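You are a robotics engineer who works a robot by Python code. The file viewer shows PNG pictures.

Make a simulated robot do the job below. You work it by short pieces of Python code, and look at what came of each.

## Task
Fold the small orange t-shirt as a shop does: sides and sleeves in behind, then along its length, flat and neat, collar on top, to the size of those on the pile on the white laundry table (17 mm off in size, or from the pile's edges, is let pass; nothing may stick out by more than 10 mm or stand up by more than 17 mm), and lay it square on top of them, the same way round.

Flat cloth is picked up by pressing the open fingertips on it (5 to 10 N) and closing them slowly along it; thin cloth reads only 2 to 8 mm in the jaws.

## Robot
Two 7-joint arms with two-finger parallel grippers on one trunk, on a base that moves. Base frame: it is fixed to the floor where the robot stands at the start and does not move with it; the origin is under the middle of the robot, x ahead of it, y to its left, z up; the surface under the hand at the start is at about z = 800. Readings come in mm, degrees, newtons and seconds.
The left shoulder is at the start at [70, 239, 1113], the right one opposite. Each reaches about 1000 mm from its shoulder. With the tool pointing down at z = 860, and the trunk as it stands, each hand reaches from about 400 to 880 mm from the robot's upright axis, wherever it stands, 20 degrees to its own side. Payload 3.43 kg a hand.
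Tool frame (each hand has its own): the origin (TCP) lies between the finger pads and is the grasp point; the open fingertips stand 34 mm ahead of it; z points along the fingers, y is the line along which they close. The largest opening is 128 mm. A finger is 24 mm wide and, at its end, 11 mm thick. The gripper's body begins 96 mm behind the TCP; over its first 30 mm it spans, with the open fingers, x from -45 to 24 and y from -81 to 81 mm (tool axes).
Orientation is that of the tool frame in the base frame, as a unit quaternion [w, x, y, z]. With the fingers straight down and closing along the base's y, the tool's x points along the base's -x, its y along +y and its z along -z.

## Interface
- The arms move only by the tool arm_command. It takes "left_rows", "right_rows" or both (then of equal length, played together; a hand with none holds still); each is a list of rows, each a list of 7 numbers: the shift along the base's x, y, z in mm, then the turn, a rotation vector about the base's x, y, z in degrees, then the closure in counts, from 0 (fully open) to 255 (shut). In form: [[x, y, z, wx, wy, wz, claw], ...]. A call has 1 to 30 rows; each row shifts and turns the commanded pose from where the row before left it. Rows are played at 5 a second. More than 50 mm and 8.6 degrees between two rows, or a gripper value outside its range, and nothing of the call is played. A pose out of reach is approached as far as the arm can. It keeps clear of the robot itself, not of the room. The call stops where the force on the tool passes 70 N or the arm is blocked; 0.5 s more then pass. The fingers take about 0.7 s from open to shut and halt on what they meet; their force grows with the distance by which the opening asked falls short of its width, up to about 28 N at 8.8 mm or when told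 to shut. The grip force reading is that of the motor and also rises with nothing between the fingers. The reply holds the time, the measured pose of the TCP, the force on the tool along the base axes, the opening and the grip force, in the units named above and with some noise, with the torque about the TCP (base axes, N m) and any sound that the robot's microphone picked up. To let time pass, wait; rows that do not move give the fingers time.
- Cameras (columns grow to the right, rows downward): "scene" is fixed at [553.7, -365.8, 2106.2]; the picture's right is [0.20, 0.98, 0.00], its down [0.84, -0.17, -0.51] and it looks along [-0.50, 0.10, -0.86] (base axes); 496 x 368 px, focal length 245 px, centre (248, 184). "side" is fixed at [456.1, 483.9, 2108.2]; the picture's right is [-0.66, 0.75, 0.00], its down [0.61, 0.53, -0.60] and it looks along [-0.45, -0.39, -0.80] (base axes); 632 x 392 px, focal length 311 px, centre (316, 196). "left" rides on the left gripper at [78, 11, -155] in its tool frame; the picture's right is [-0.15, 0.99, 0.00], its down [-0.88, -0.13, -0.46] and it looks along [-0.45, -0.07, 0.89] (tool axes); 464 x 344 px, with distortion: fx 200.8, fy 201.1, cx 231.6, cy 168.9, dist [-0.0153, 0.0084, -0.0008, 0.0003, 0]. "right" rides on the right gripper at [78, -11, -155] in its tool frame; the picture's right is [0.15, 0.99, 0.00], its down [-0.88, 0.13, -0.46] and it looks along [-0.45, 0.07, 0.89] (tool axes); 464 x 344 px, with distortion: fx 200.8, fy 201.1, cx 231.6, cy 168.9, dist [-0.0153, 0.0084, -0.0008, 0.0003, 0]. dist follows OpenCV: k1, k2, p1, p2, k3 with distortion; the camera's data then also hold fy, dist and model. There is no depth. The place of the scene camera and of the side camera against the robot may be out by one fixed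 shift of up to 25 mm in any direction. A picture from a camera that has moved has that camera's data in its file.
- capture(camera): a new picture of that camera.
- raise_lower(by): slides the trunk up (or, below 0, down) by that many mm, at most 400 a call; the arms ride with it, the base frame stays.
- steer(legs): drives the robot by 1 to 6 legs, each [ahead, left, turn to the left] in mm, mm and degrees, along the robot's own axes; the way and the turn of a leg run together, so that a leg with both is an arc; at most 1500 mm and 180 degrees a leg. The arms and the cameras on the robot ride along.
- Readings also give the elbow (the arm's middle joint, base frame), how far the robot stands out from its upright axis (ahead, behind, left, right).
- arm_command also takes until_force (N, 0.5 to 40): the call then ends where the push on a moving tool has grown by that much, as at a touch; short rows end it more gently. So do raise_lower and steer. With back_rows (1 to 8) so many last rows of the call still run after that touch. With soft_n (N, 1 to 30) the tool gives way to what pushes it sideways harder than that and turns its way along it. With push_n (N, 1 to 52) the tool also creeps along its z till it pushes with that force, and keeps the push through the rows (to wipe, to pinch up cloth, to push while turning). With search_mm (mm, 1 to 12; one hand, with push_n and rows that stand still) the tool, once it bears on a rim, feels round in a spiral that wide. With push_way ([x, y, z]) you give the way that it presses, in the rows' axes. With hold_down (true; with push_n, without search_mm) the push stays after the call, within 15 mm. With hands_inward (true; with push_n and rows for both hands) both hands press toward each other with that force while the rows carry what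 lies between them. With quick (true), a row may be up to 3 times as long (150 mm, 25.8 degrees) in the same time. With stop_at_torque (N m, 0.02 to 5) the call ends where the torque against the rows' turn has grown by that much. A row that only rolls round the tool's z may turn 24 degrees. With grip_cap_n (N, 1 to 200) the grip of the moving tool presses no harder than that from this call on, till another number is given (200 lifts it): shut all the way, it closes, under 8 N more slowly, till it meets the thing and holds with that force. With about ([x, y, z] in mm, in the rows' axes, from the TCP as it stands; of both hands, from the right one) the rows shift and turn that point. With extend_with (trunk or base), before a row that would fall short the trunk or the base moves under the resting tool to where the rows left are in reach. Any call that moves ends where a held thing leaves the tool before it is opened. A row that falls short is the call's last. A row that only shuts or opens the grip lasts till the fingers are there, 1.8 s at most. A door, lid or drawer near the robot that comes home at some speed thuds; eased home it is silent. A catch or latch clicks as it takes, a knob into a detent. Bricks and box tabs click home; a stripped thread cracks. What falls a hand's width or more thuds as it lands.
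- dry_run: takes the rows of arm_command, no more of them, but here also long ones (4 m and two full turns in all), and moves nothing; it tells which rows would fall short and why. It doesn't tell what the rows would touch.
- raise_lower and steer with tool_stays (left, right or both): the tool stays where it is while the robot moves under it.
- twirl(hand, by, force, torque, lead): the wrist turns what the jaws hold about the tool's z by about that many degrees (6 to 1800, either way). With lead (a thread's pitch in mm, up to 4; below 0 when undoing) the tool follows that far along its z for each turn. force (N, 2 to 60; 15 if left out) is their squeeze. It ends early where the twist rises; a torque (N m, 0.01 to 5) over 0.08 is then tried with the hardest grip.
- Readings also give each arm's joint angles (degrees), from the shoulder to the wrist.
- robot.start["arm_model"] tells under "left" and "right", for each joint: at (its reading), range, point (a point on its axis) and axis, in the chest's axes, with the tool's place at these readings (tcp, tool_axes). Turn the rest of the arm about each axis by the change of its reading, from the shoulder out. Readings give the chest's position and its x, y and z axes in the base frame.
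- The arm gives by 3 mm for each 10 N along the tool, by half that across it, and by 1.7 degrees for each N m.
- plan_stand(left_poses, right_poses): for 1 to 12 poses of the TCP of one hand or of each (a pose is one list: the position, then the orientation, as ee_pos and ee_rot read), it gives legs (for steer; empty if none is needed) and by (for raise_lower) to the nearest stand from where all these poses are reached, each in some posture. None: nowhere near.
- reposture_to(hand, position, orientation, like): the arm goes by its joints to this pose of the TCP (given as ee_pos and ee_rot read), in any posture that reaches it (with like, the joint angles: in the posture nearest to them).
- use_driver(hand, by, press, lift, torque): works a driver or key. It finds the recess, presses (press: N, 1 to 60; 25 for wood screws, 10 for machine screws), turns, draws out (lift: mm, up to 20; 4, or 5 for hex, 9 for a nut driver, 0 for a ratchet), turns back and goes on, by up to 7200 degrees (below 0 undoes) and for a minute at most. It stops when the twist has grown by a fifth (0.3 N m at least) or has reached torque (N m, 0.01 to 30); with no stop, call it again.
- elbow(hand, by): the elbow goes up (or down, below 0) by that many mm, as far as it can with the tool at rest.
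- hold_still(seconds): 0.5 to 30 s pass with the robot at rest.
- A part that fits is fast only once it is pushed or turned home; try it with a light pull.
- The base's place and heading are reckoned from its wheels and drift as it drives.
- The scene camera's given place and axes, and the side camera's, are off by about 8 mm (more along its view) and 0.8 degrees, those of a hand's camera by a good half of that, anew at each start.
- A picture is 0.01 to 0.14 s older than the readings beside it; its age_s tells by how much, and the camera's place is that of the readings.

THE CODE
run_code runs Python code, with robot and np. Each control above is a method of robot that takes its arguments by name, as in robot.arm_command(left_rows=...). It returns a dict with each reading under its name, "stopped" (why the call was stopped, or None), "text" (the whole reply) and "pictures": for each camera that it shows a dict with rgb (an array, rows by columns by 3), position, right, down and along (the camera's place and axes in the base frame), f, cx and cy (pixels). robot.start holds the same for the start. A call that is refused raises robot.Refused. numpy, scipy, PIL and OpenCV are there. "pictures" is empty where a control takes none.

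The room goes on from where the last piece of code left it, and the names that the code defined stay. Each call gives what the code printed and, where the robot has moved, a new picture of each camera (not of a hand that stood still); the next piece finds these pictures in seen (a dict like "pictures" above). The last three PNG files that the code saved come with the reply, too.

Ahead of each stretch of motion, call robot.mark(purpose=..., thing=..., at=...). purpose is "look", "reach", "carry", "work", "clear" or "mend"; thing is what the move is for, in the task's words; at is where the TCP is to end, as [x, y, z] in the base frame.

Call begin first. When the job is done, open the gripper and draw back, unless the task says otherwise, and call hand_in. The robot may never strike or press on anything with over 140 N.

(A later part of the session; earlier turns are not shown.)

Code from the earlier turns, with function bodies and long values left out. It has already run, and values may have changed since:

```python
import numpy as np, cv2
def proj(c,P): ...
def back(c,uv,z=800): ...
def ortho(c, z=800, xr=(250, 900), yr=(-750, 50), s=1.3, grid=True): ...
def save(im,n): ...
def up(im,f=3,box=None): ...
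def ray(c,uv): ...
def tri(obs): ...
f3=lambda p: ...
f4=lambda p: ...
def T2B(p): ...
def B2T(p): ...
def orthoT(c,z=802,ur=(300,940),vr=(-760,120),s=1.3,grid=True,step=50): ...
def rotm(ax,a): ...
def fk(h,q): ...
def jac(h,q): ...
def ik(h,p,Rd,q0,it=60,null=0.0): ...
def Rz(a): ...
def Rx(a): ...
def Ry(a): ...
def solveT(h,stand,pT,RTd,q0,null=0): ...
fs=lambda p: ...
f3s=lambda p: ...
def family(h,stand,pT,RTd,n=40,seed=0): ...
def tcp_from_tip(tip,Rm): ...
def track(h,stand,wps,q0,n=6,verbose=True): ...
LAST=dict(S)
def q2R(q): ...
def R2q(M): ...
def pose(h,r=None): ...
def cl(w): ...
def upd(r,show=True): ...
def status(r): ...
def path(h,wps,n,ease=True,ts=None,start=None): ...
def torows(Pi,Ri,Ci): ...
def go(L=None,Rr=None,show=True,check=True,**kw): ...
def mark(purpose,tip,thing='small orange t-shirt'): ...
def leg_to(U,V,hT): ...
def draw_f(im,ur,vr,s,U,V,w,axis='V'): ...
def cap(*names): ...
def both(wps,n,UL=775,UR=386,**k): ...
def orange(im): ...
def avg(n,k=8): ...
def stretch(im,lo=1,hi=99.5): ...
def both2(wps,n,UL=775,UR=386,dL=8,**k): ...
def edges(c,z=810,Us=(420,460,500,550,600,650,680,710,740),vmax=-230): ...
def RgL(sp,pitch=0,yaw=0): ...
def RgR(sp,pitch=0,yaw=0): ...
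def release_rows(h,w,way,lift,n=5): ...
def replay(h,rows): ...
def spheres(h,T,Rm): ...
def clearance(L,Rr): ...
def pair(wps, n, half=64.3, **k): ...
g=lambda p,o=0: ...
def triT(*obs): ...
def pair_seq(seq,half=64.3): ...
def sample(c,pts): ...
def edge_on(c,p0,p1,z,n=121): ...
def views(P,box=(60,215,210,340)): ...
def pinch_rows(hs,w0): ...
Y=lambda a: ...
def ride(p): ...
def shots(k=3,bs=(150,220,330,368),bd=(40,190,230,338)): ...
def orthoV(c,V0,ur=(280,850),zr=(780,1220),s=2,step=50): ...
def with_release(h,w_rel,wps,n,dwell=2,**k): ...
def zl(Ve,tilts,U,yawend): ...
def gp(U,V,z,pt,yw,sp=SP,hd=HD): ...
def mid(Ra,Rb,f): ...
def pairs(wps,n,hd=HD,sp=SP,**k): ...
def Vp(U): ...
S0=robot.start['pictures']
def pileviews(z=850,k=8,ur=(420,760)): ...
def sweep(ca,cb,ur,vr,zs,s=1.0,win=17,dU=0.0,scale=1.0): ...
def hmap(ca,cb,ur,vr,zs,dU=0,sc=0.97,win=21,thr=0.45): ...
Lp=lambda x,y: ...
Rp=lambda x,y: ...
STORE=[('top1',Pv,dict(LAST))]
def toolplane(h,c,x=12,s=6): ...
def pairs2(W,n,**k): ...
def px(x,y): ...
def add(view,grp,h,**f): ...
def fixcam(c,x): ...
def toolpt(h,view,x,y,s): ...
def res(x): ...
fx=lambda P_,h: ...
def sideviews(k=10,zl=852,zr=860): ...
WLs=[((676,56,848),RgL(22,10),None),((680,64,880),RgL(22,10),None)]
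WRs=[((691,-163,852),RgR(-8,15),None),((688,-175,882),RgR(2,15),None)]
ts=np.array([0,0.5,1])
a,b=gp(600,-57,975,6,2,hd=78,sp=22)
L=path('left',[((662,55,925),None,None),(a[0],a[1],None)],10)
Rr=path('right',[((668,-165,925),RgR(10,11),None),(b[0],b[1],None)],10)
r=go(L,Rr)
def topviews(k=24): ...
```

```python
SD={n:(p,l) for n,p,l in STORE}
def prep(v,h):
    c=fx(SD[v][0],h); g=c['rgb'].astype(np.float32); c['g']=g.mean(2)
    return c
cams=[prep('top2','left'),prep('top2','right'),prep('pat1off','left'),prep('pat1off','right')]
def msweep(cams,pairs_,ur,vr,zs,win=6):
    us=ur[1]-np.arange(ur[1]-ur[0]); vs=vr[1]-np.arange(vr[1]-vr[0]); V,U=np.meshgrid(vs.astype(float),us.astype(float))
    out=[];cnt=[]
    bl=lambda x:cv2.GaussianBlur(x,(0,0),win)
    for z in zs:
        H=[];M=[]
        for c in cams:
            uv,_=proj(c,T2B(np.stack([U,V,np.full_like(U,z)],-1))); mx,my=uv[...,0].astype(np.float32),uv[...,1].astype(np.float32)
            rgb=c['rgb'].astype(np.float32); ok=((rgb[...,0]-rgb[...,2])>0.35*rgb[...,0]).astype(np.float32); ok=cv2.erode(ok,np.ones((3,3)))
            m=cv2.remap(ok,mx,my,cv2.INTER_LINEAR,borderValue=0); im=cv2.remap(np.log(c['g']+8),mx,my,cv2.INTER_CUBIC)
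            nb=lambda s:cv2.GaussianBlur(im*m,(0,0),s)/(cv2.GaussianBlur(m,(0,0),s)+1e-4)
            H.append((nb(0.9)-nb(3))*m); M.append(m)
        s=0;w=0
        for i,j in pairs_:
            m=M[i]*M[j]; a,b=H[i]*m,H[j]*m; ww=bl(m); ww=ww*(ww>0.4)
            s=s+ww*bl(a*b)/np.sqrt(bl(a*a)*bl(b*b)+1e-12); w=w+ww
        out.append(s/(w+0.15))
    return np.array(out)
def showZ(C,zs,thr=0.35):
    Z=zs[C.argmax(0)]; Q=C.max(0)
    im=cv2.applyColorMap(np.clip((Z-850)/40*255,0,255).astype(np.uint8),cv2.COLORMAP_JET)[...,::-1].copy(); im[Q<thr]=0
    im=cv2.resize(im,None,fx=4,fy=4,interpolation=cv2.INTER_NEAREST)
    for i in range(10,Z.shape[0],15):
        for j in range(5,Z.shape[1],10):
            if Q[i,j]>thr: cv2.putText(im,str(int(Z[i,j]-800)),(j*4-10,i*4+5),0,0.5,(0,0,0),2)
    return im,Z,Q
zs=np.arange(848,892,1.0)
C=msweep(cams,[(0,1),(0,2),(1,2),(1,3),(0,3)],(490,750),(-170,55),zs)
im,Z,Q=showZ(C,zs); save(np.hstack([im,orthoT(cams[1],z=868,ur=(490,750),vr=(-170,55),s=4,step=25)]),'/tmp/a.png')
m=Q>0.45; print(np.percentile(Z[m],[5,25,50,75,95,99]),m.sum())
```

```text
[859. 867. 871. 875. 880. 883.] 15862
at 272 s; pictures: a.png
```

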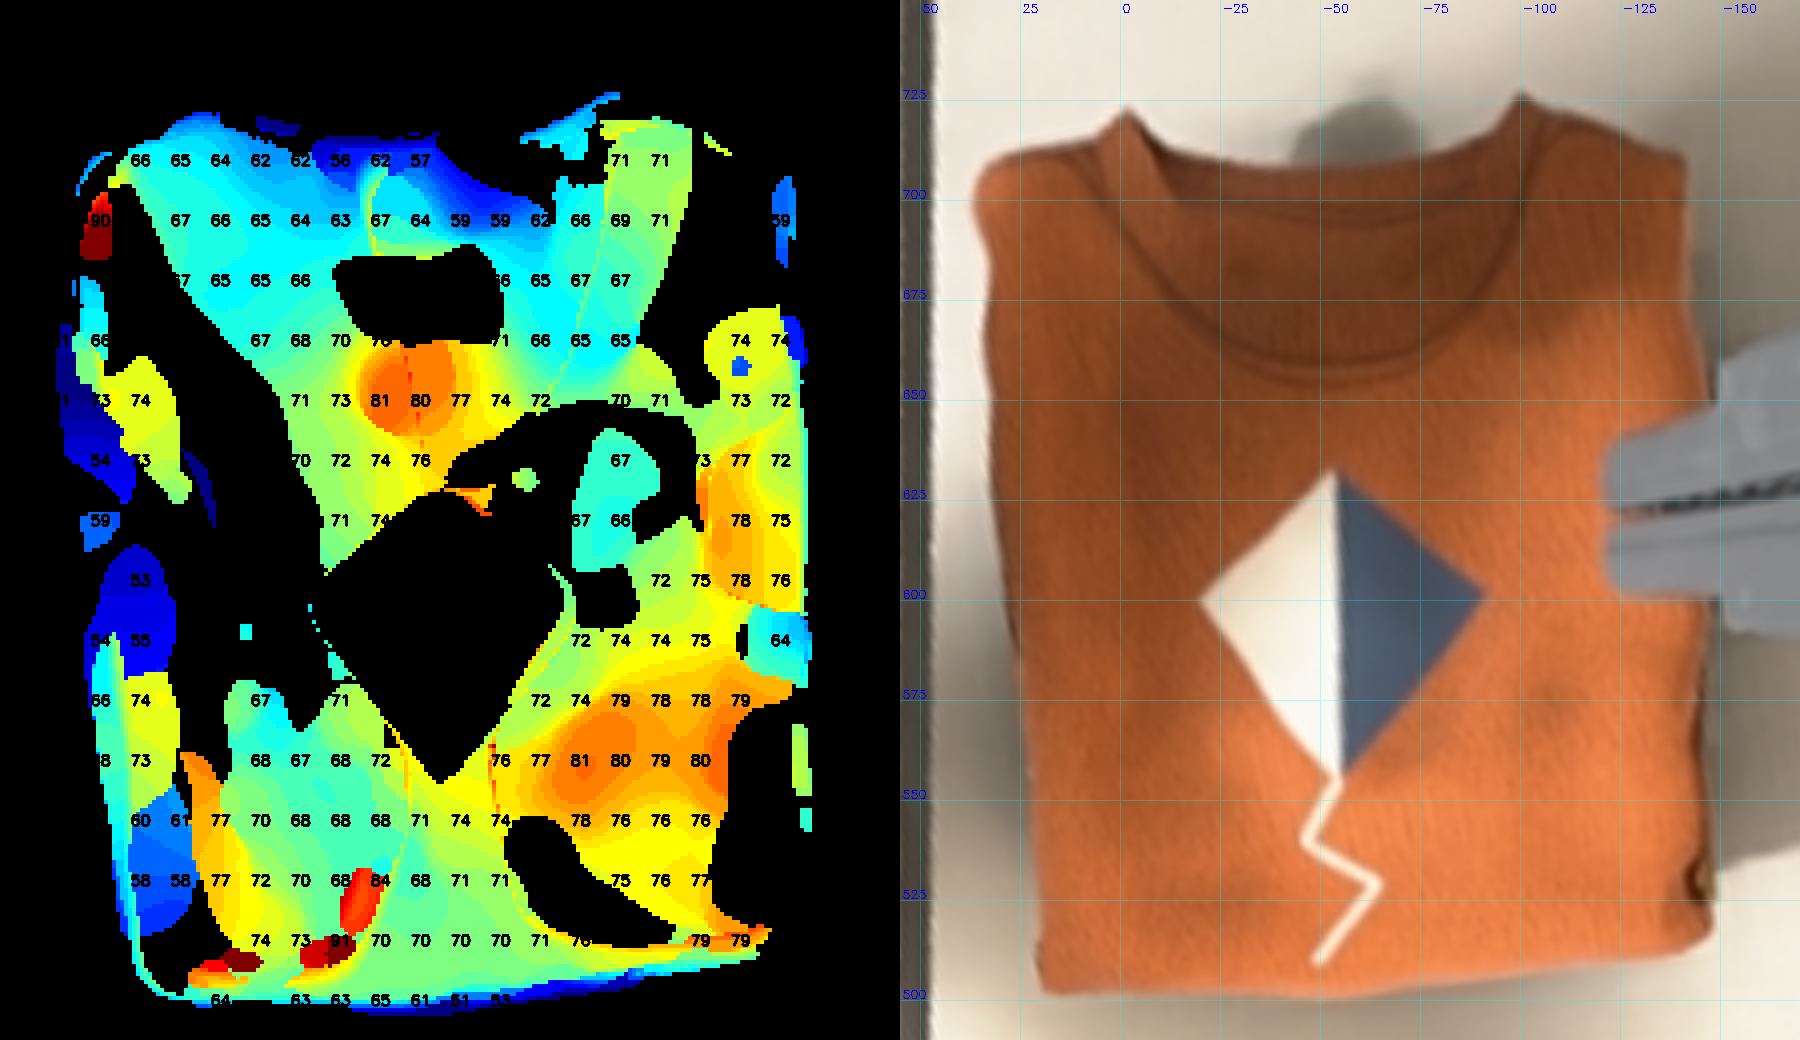

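```python
c34=int(cl(34))
WLs=[((555,5,925),RgL(17,2,3),c34),((545,3,890),RgL(15,0,3),c34)]
WRs=[((562,-126,925),RgR(17,2,3),c34),((553,-124,890),RgR(15,0,3),c34)]
L=path('left',WLs,8); Rr=path('right',WRs,8)
print(clearance(L,Rr))
mark('reach',(545,3,890))
r=go(L,Rr,show=False)
L=path('left',[((545,3,848),None,None)],8,ease=False); Rr=path('right',[((553,-124,848),None,None)],8,ease=False)
mark('work',(545,3,853))
r=go(L,Rr,until_force=6)
P={n:avg(n,4) for n in ('left','right')}
save(np.hstack([up(P['left']['rgb'],2),up(P['right']['rgb'],2)]),'/tmp/a.png')
```

```text
[102, 89, 74, 59, 47, 38, 32, 29]
t 276.6 stopped: stopped in row 8 (left hand): the force on the tool changed by as much as was asked; the commanded pose now lies on the row's line, as far along as the tool got | base [-118.0, -55.6, -21.3] chest z 1170.6
  l tip [545.7   2.4 855. ] rot [-12.2  11.7  92.6] F [-1.   0.4  3.4] w 34.0 gf 0.1 elb [ 375.  368. 1138.] q [84, 46, -89, 102, -90, 73, -21]
  r tip [ 552.9 -124.4  852.7] rot [ 11.3  12.2 -86.3] F [-1.8 -1.1  0.9] w 34.0 gf 0.0 elb [ 334. -440. 1198.] q [95, 9, -108, 75, -70, 64, -43]
   ["left joints allow a turn about the tool's z of: [150.0, -190.0]", "right joints allow a turn about the tool's z of: [240.0, -130.0]", "stopped in row 8 (left hand): the force on the tool changed by as much as was asked; the commanded pose now lies on the row's line, as far along as the tool got"]
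at 277 s; pictures: scene, right, left, side, a.png
```

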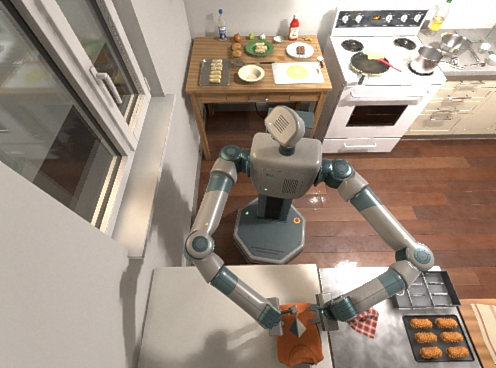

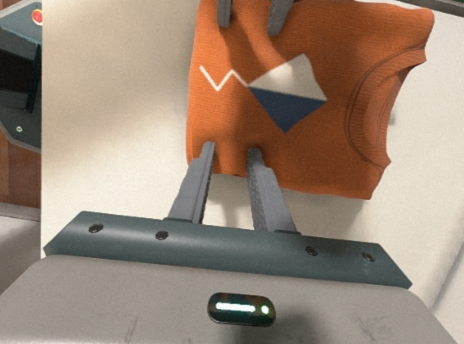

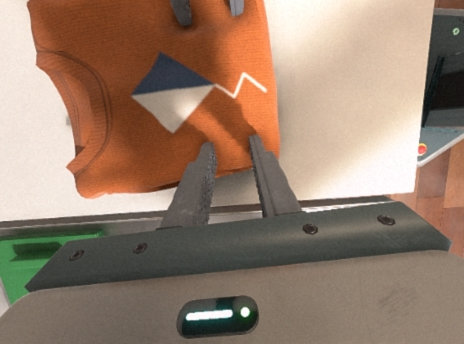

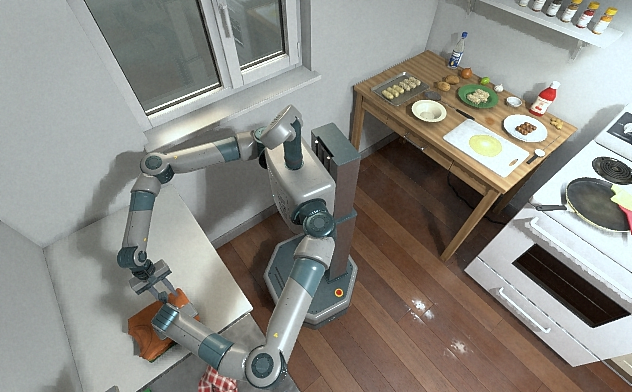

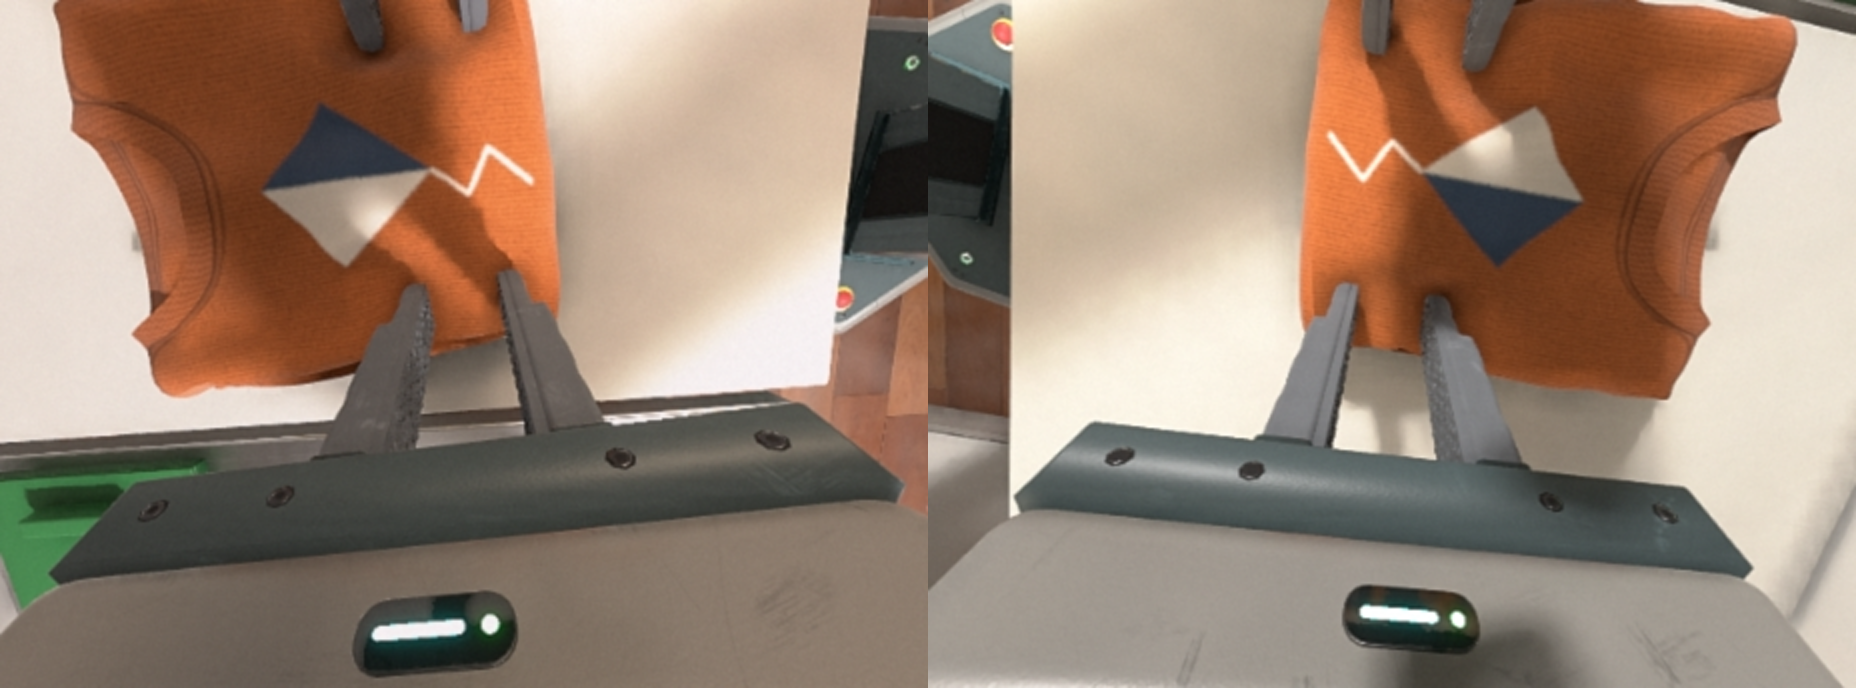

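```python
rows=[[0,0,0,0,0,0,c34]]*6
r=go(rows,rows,check=False,push_n=8,push_way=[0,0,-1])
a,b=gp(590,-57,950,4,2,hd=80,sp=22)
pl,pr=pose('left')[0],pose('right')[0]
L=path('left',[(pl+[0,1,35],None,None),(a[0],a[1],int(cl(90)))],10); Rr=path('right',[(pr+[0,-1,35],None,None),(b[0],b[1],int(cl(90)))],10)
print(min(clearance(L,Rr)))
mark('clear',a[0])
r=go(L,Rr)
if r:
    P,ca,cb,Z,Q=topviews(); STORE.append(('top3',P,dict(LAST)))
    m=Q>0.6; m[:45]=False; print(np.percentile(Z[m],[5,25,50,75,95,99]))
```

```text
t 278.3 stopped: None | base [-118.0, -55.6, -21.3] chest z 1170.9
  l tip [545.4   2.4 853.9] rot [-12.3  11.5  92.6] F [0.  0.4 7.3] w 34.0 gf 0.1 elb [ 375.  368. 1137.] q [84, 46, -89, 102, -90, 73, -21]
  r tip [ 552.9 -124.4  850.7] rot [ 11.5  12.1 -86.3] F [-1.9 -0.9  8.6] w 34.0 gf 0.3 elb [ 334. -440. 1196.] q [95, 9, -108, 75, -70, 64, -43]
   ["left joints allow a turn about the tool's z of: [150.0, -190.0]", "right joints allow a turn about the tool's z of: [240.0, -130.0]"]
30
t 281.0 stopped: None | base [-118.0, -55.6, -21.3] chest z 1170.7
  l tip [586.8  22.8 946.4] rot [-20.6  13.8  89.8] F [-1.9 -0.6  0.2] w 89.9 gf 0.2 elb [ 360.  393. 1165.] q [88, 50, -83, 99, -83, 75, -30]
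  r tip [ 593.  -137.2  946. ] rot [ 19.7  14.3 -85.8] F [-1.6 -0.1 -0.7] w 90.7 gf 0.0 elb [ 324. -464. 1226.] q [98, 12, -100, 72, -66, 66, -49]
   ["left joints allow a turn about the tool's z of: [140.0, -200.0]", "right joints allow a turn about the tool's z of: [250.0, -120.0]"]
[855. 865. 868. 872. 888. 894.]
at 281 s; pictures: scene, right, left, side, a.png, b.png
```

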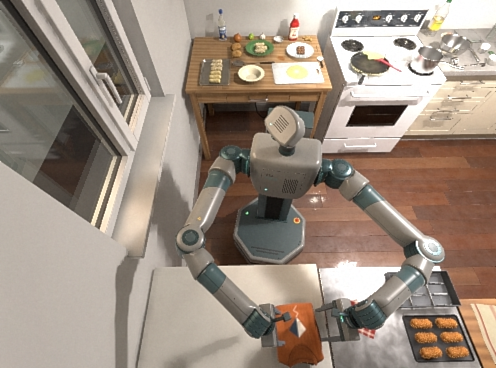

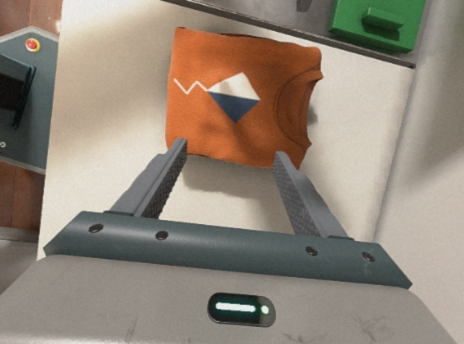

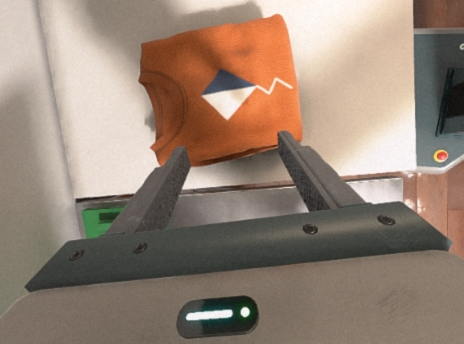

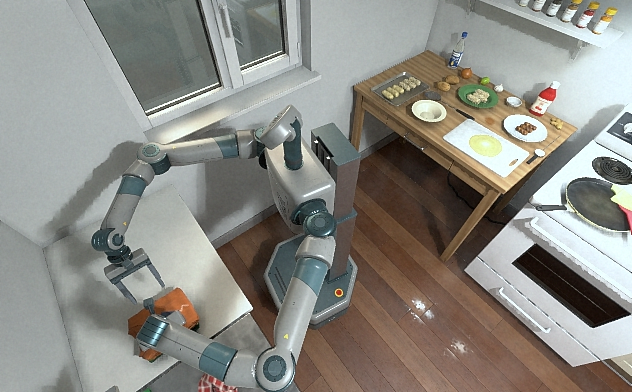

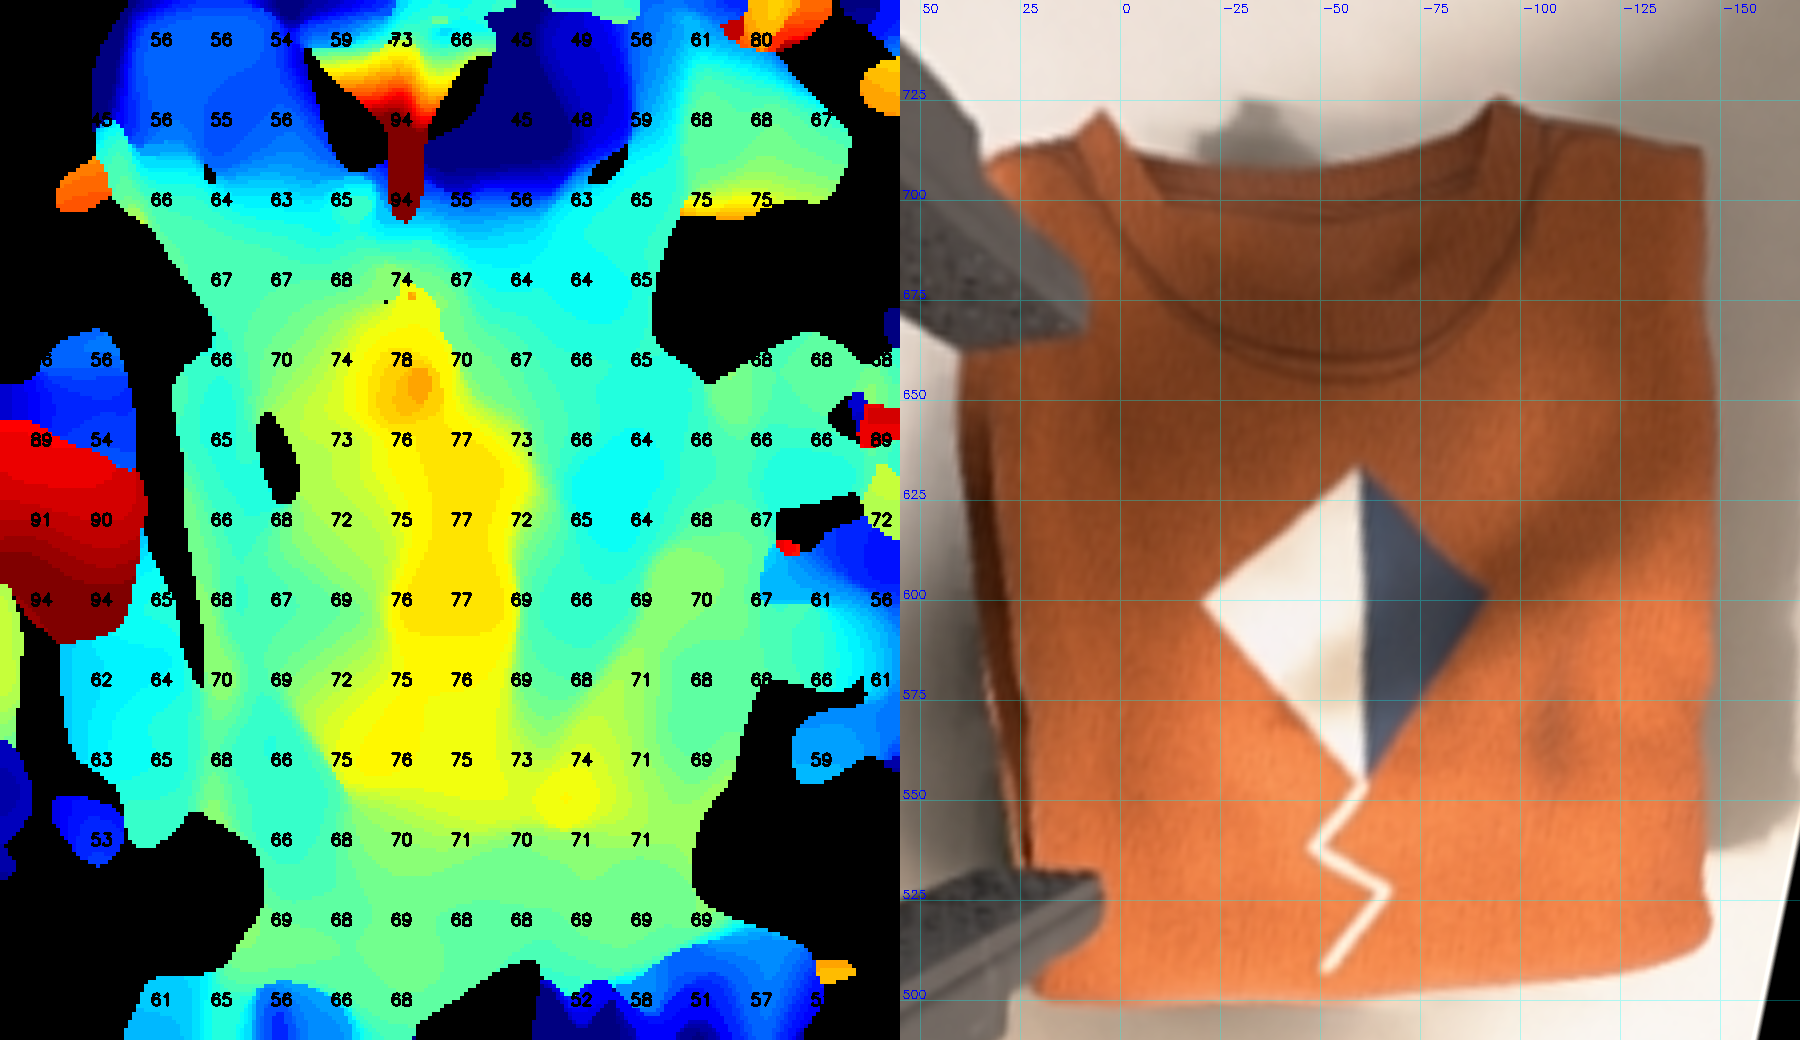

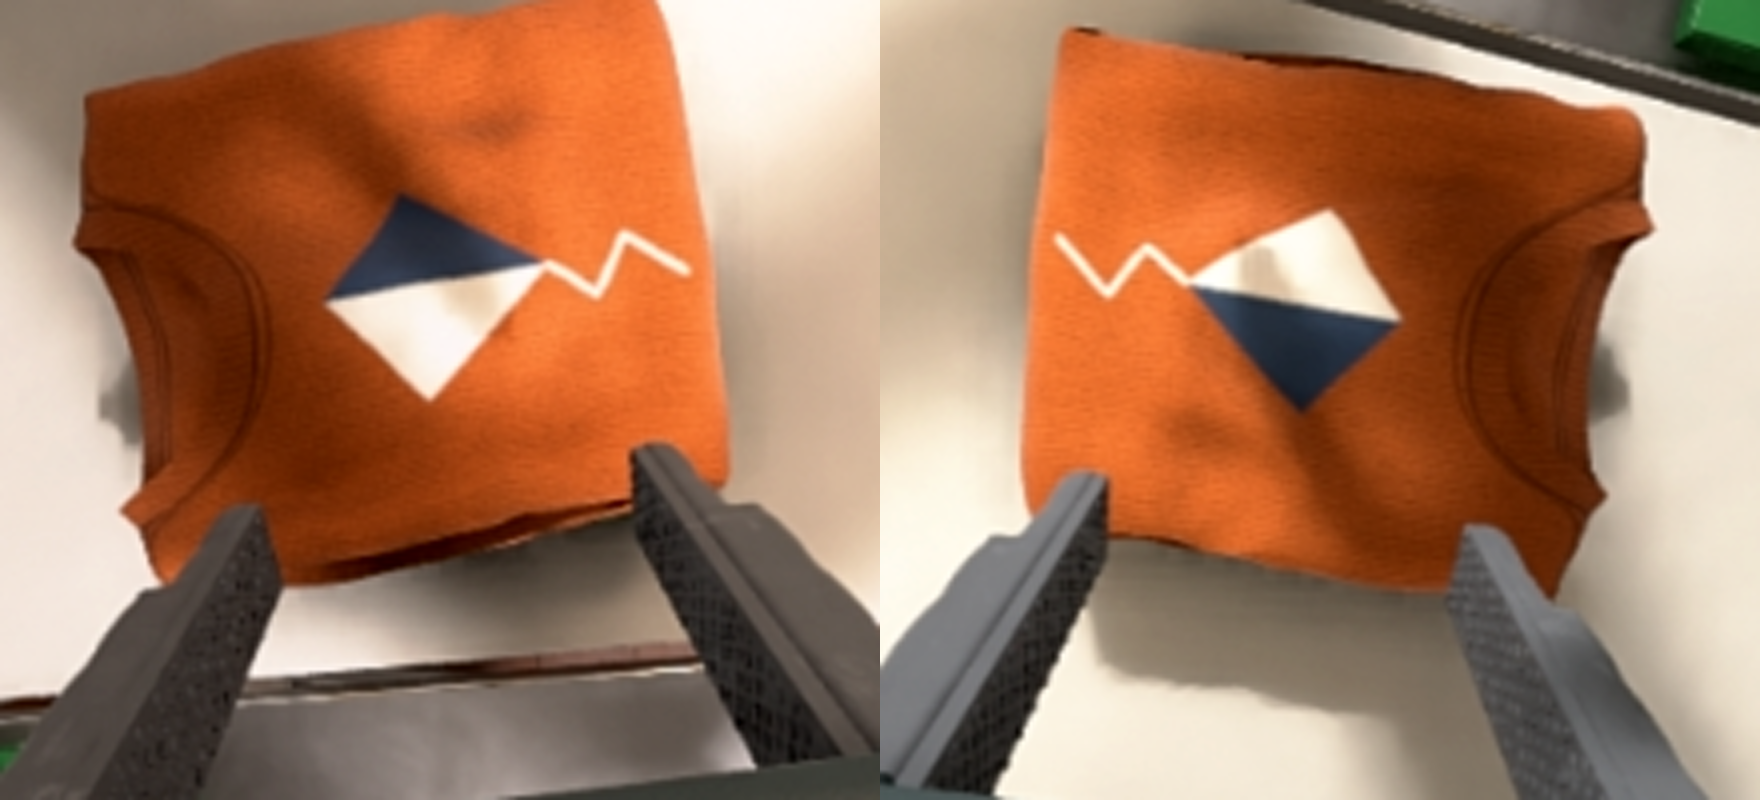

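```python
def outline(c,z,ur=(490,750),vr=(-175,65),s=4,color='orange'):
    o=orthoT(c,z=z,ur=ur,vr=vr,s=s,grid=False).astype(np.float32)
    f=(o[...,0]-o[...,2])/(o[...,0]+10)
    m=(f>0.42).astype(np.uint8); n,lab,st,_=cv2.connectedComponentsWithStats(m); m=lab==1+np.argmax(st[1:,4])
    res={}
    for U in range(ur[0]+20,ur[1]-20,15):
        idx=np.where(m[int((ur[1]-U)*s)])[0]
        if len(idx): res[U]=(round(vr[1]-idx[0]/s,1),round(vr[1]-idx[-1]/s,1))
    return res
oL=outline(ca,853); oR=outline(cb,858)
t4=np.tan(np.radians(4))
for U in oL:
    if U in oR: print(U,oL[U][0],oR[U][1],'| w',round(oL[U][0]-oR[U][1],1),'| in pile frame',round(oL[U][0]-(U-620)*t4,1),round(oR[U][1]-(U-620)*t4,1))
save(np.hstack([orthoT(ca,z=853,ur=(490,750),vr=(-170,60),s=4,step=10),orthoT(cb,z=858,ur=(490,750),vr=(-170,60),s=4,step=10)]),'/tmp/a.png')
# the pile's own width from the scene camera at the start, and the orange shirt in the same camera
def sc_out(c,z):
    o=orthoT(c,z=z,ur=(490,750),vr=(-175,85),s=4,grid=False).astype(np.float32); f=o[...,0]-o[...,2]; out={}
    for U in range(540,730,20):
        row=f[int((750-U)*4)-6:int((750-U)*4)+6].mean(0); idx=np.where(row>0)[0]
        def edge(seg,a):
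            d=np.abs(np.gradient(cv2.GaussianBlur(seg[None],(0,0),3)[0])); k=d.argmax(); return 85-(a+k)/4
        out[U]=(edge(row[60:300],60),edge(row[780:1000],780))
    return out
s0=sc_out(S0['scene'],835); print({U:(a,b,a-b) for U,(a,b) in s0.items()})
```

```text
510 13.0 -142.8 | w 155.8 | in pile frame 20.7 -135.1
525 4.0 -126.5 | w 130.5 | in pile frame 10.6 -119.9
540 26.2 -148.8 | w 175.0 | in pile frame 31.8 -143.2
555 30.8 -147.8 | w 178.6 | in pile frame 35.3 -143.3
570 31.2 -148.5 | w 179.7 | in pile frame 34.7 -145.0
585 34.0 -148.8 | w 182.8 | in pile frame 36.4 -146.4
600 36.0 -149.8 | w 185.8 | in pile frame 37.4 -148.4
615 37.2 -149.8 | w 187.0 | in pile frame 37.5 -149.5
630 39.0 -150.5 | w 189.5 | in pile frame 38.3 -151.2
645 40.5 -150.8 | w 191.3 | in pile frame 38.8 -152.5
660 40.2 -149.5 | w 189.7 | in pile frame 37.4 -152.3
675 7.2 -120.0 | w 127.2 | in pile frame 3.4 -123.8
690 11.5 -121.0 | w 132.5 | in pile frame 6.6 -125.9
705 27.5 -136.0 | w 163.5 | in pile frame 21.6 -141.9
720 19.2 -123.0 | w 142.2 | in pile frame 12.2 -130.0
{540: (np.float64(29.75), np.float64(-141.5), np.float64(171.25)), 560: (np.float64(31.5), np.float64(-142.5), np.float64(174.0)), 580: (np.float64(33.25), np.float64(-139.5), np.float64(172.75)), 600: (np.float64(34.5), np.float64(-140.75), np.float64(175.25)), 620: (np.float64(36.25), np.float64(-142.25), np.float64(178.5)), 640: (np.float64(37.75), np.float64(-139.0), np.float64(176.75)), 660: (np.float64(39.0), np.float64(-140.75), np.float64(179.75)), 680: (np.float64(40.25), np.float64(-141.75), np.float64(182.0)), 700: (np.float64(41.25), np.float64(-139.25), np.float64(180.5)), 720: (np.float64(42.25), np.float64(-140.5), np.float64(182.75))}
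at 281 s; pictures: a.png
```

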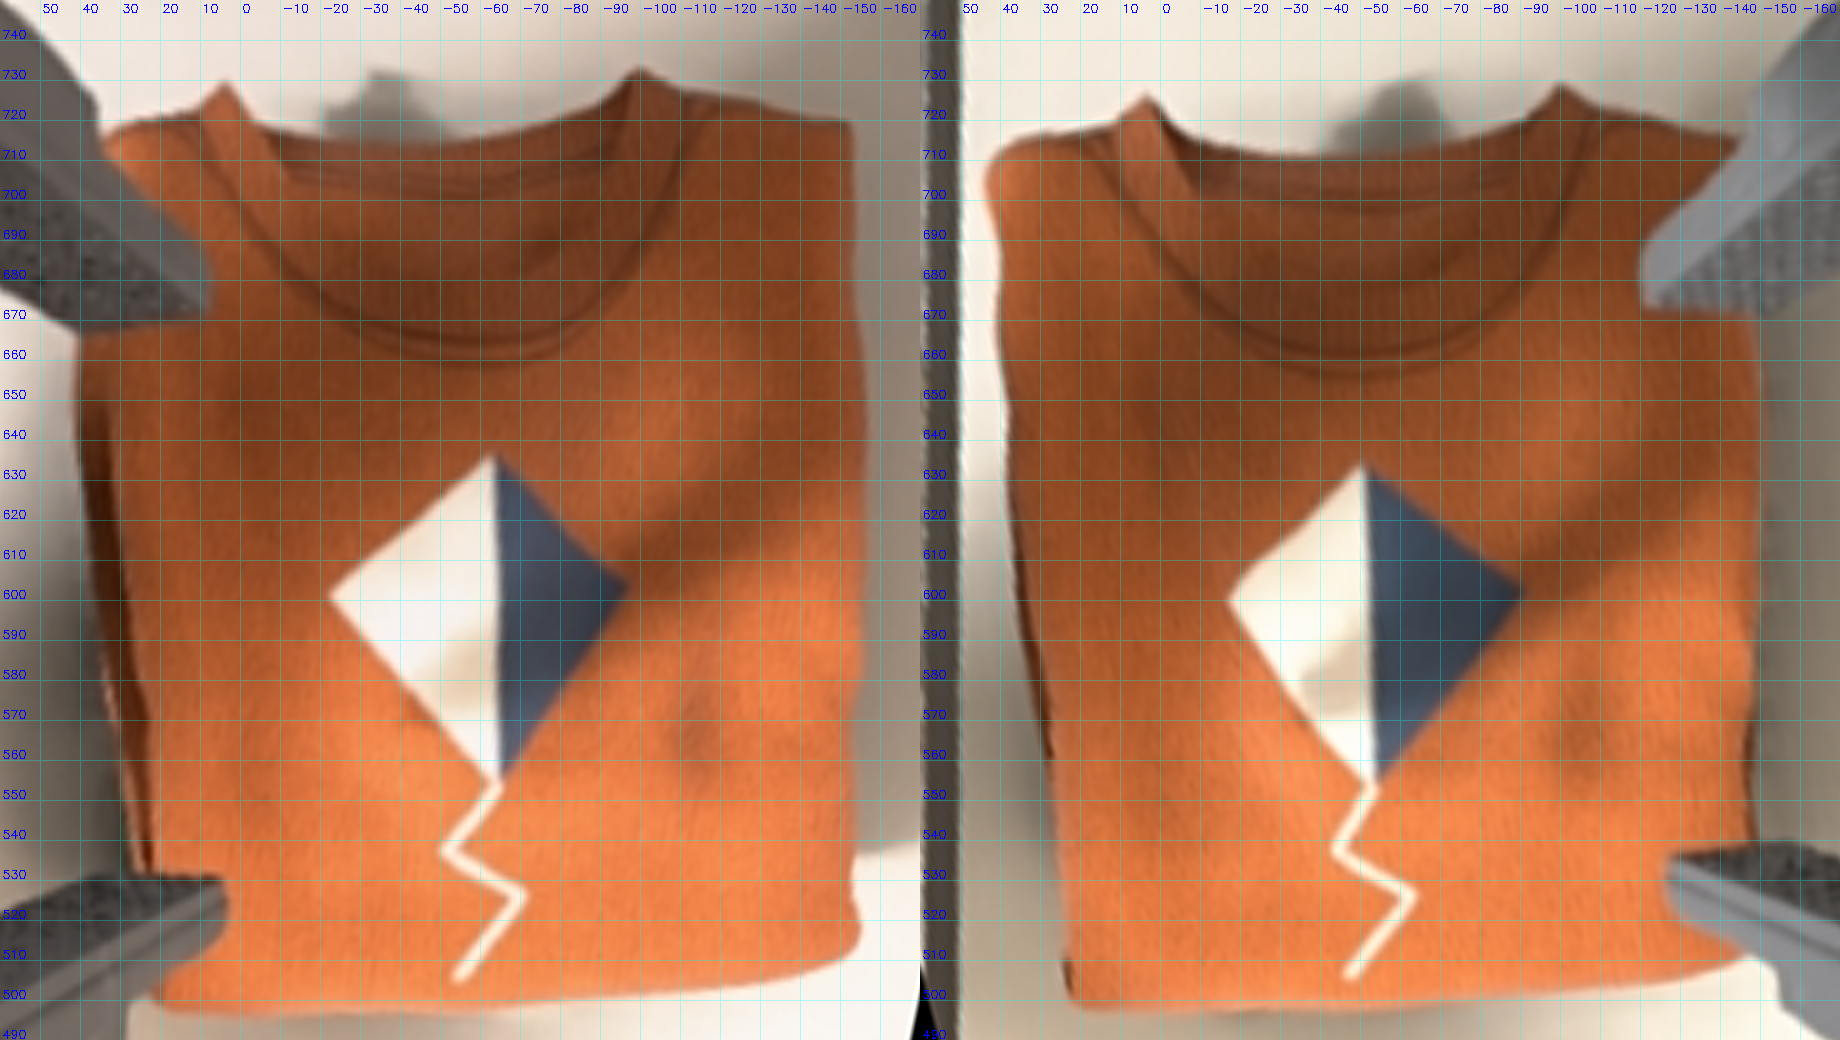

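```python
c30=int(cl(30))
WLs=[((640,62,900),RgL(22,2,4),c30),((655,62,856),RgL(22,0,4),c30),((655,57,842),RgL(22,0,4),c30),((656,37,848),RgL(22,0,4),c30)]
WRs=[((645,-170,905),RgR(6,7,2),c30),((661,-175,868),RgR(-6,8,2),c30),((662,-168,855),RgR(-10,8,2),c30),((662,-145.5,850.5),RgR(-10,8,2),c30)]
ts=np.array([0,0.27,0.47,0.6,1])
L=path('left',WLs,24,ts=ts); Rr=path('right',WRs,24,ts=ts)
print(min(clearance(L,Rr)),np.linalg.norm(np.array(Rr)[:,3:6],axis=1).max())
mark('work',(656,37,848))
r=go(L,Rr)
if r: P=sideviews(); STORE.append(('pat2',P,dict(LAST)))
```

```text
35 3.618272666987982
t 286.2 stopped: None | base [-118.0, -55.6, -21.3] chest z 1170.8
  l tip [656.7  37.5 847.2] rot [-18.2  17.   92.7] F [-1.3  0.5 -0.2] w 30.0 gf 0.0 elb [ 383.  351. 1122.] q [81, 44, -86, 78, -81, 70, -44]
  r tip [ 661.8 -144.9  850.3] rot [ -1.1 -13.9 -88.4] F [ 0.6 -1.4  0.4] w 29.7 gf 0.0 elb [ 348. -292. 1192.] q [95, -11, -116, 44, -80, 75, -47]
   ["left joints allow a turn about the tool's z of: [120.0, -220.0]", "right joints allow a turn about the tool's z of: [220.0, -120.0]"]
at 287 s; pictures: scene, right, left, side, a.png, b.png, c.png
```

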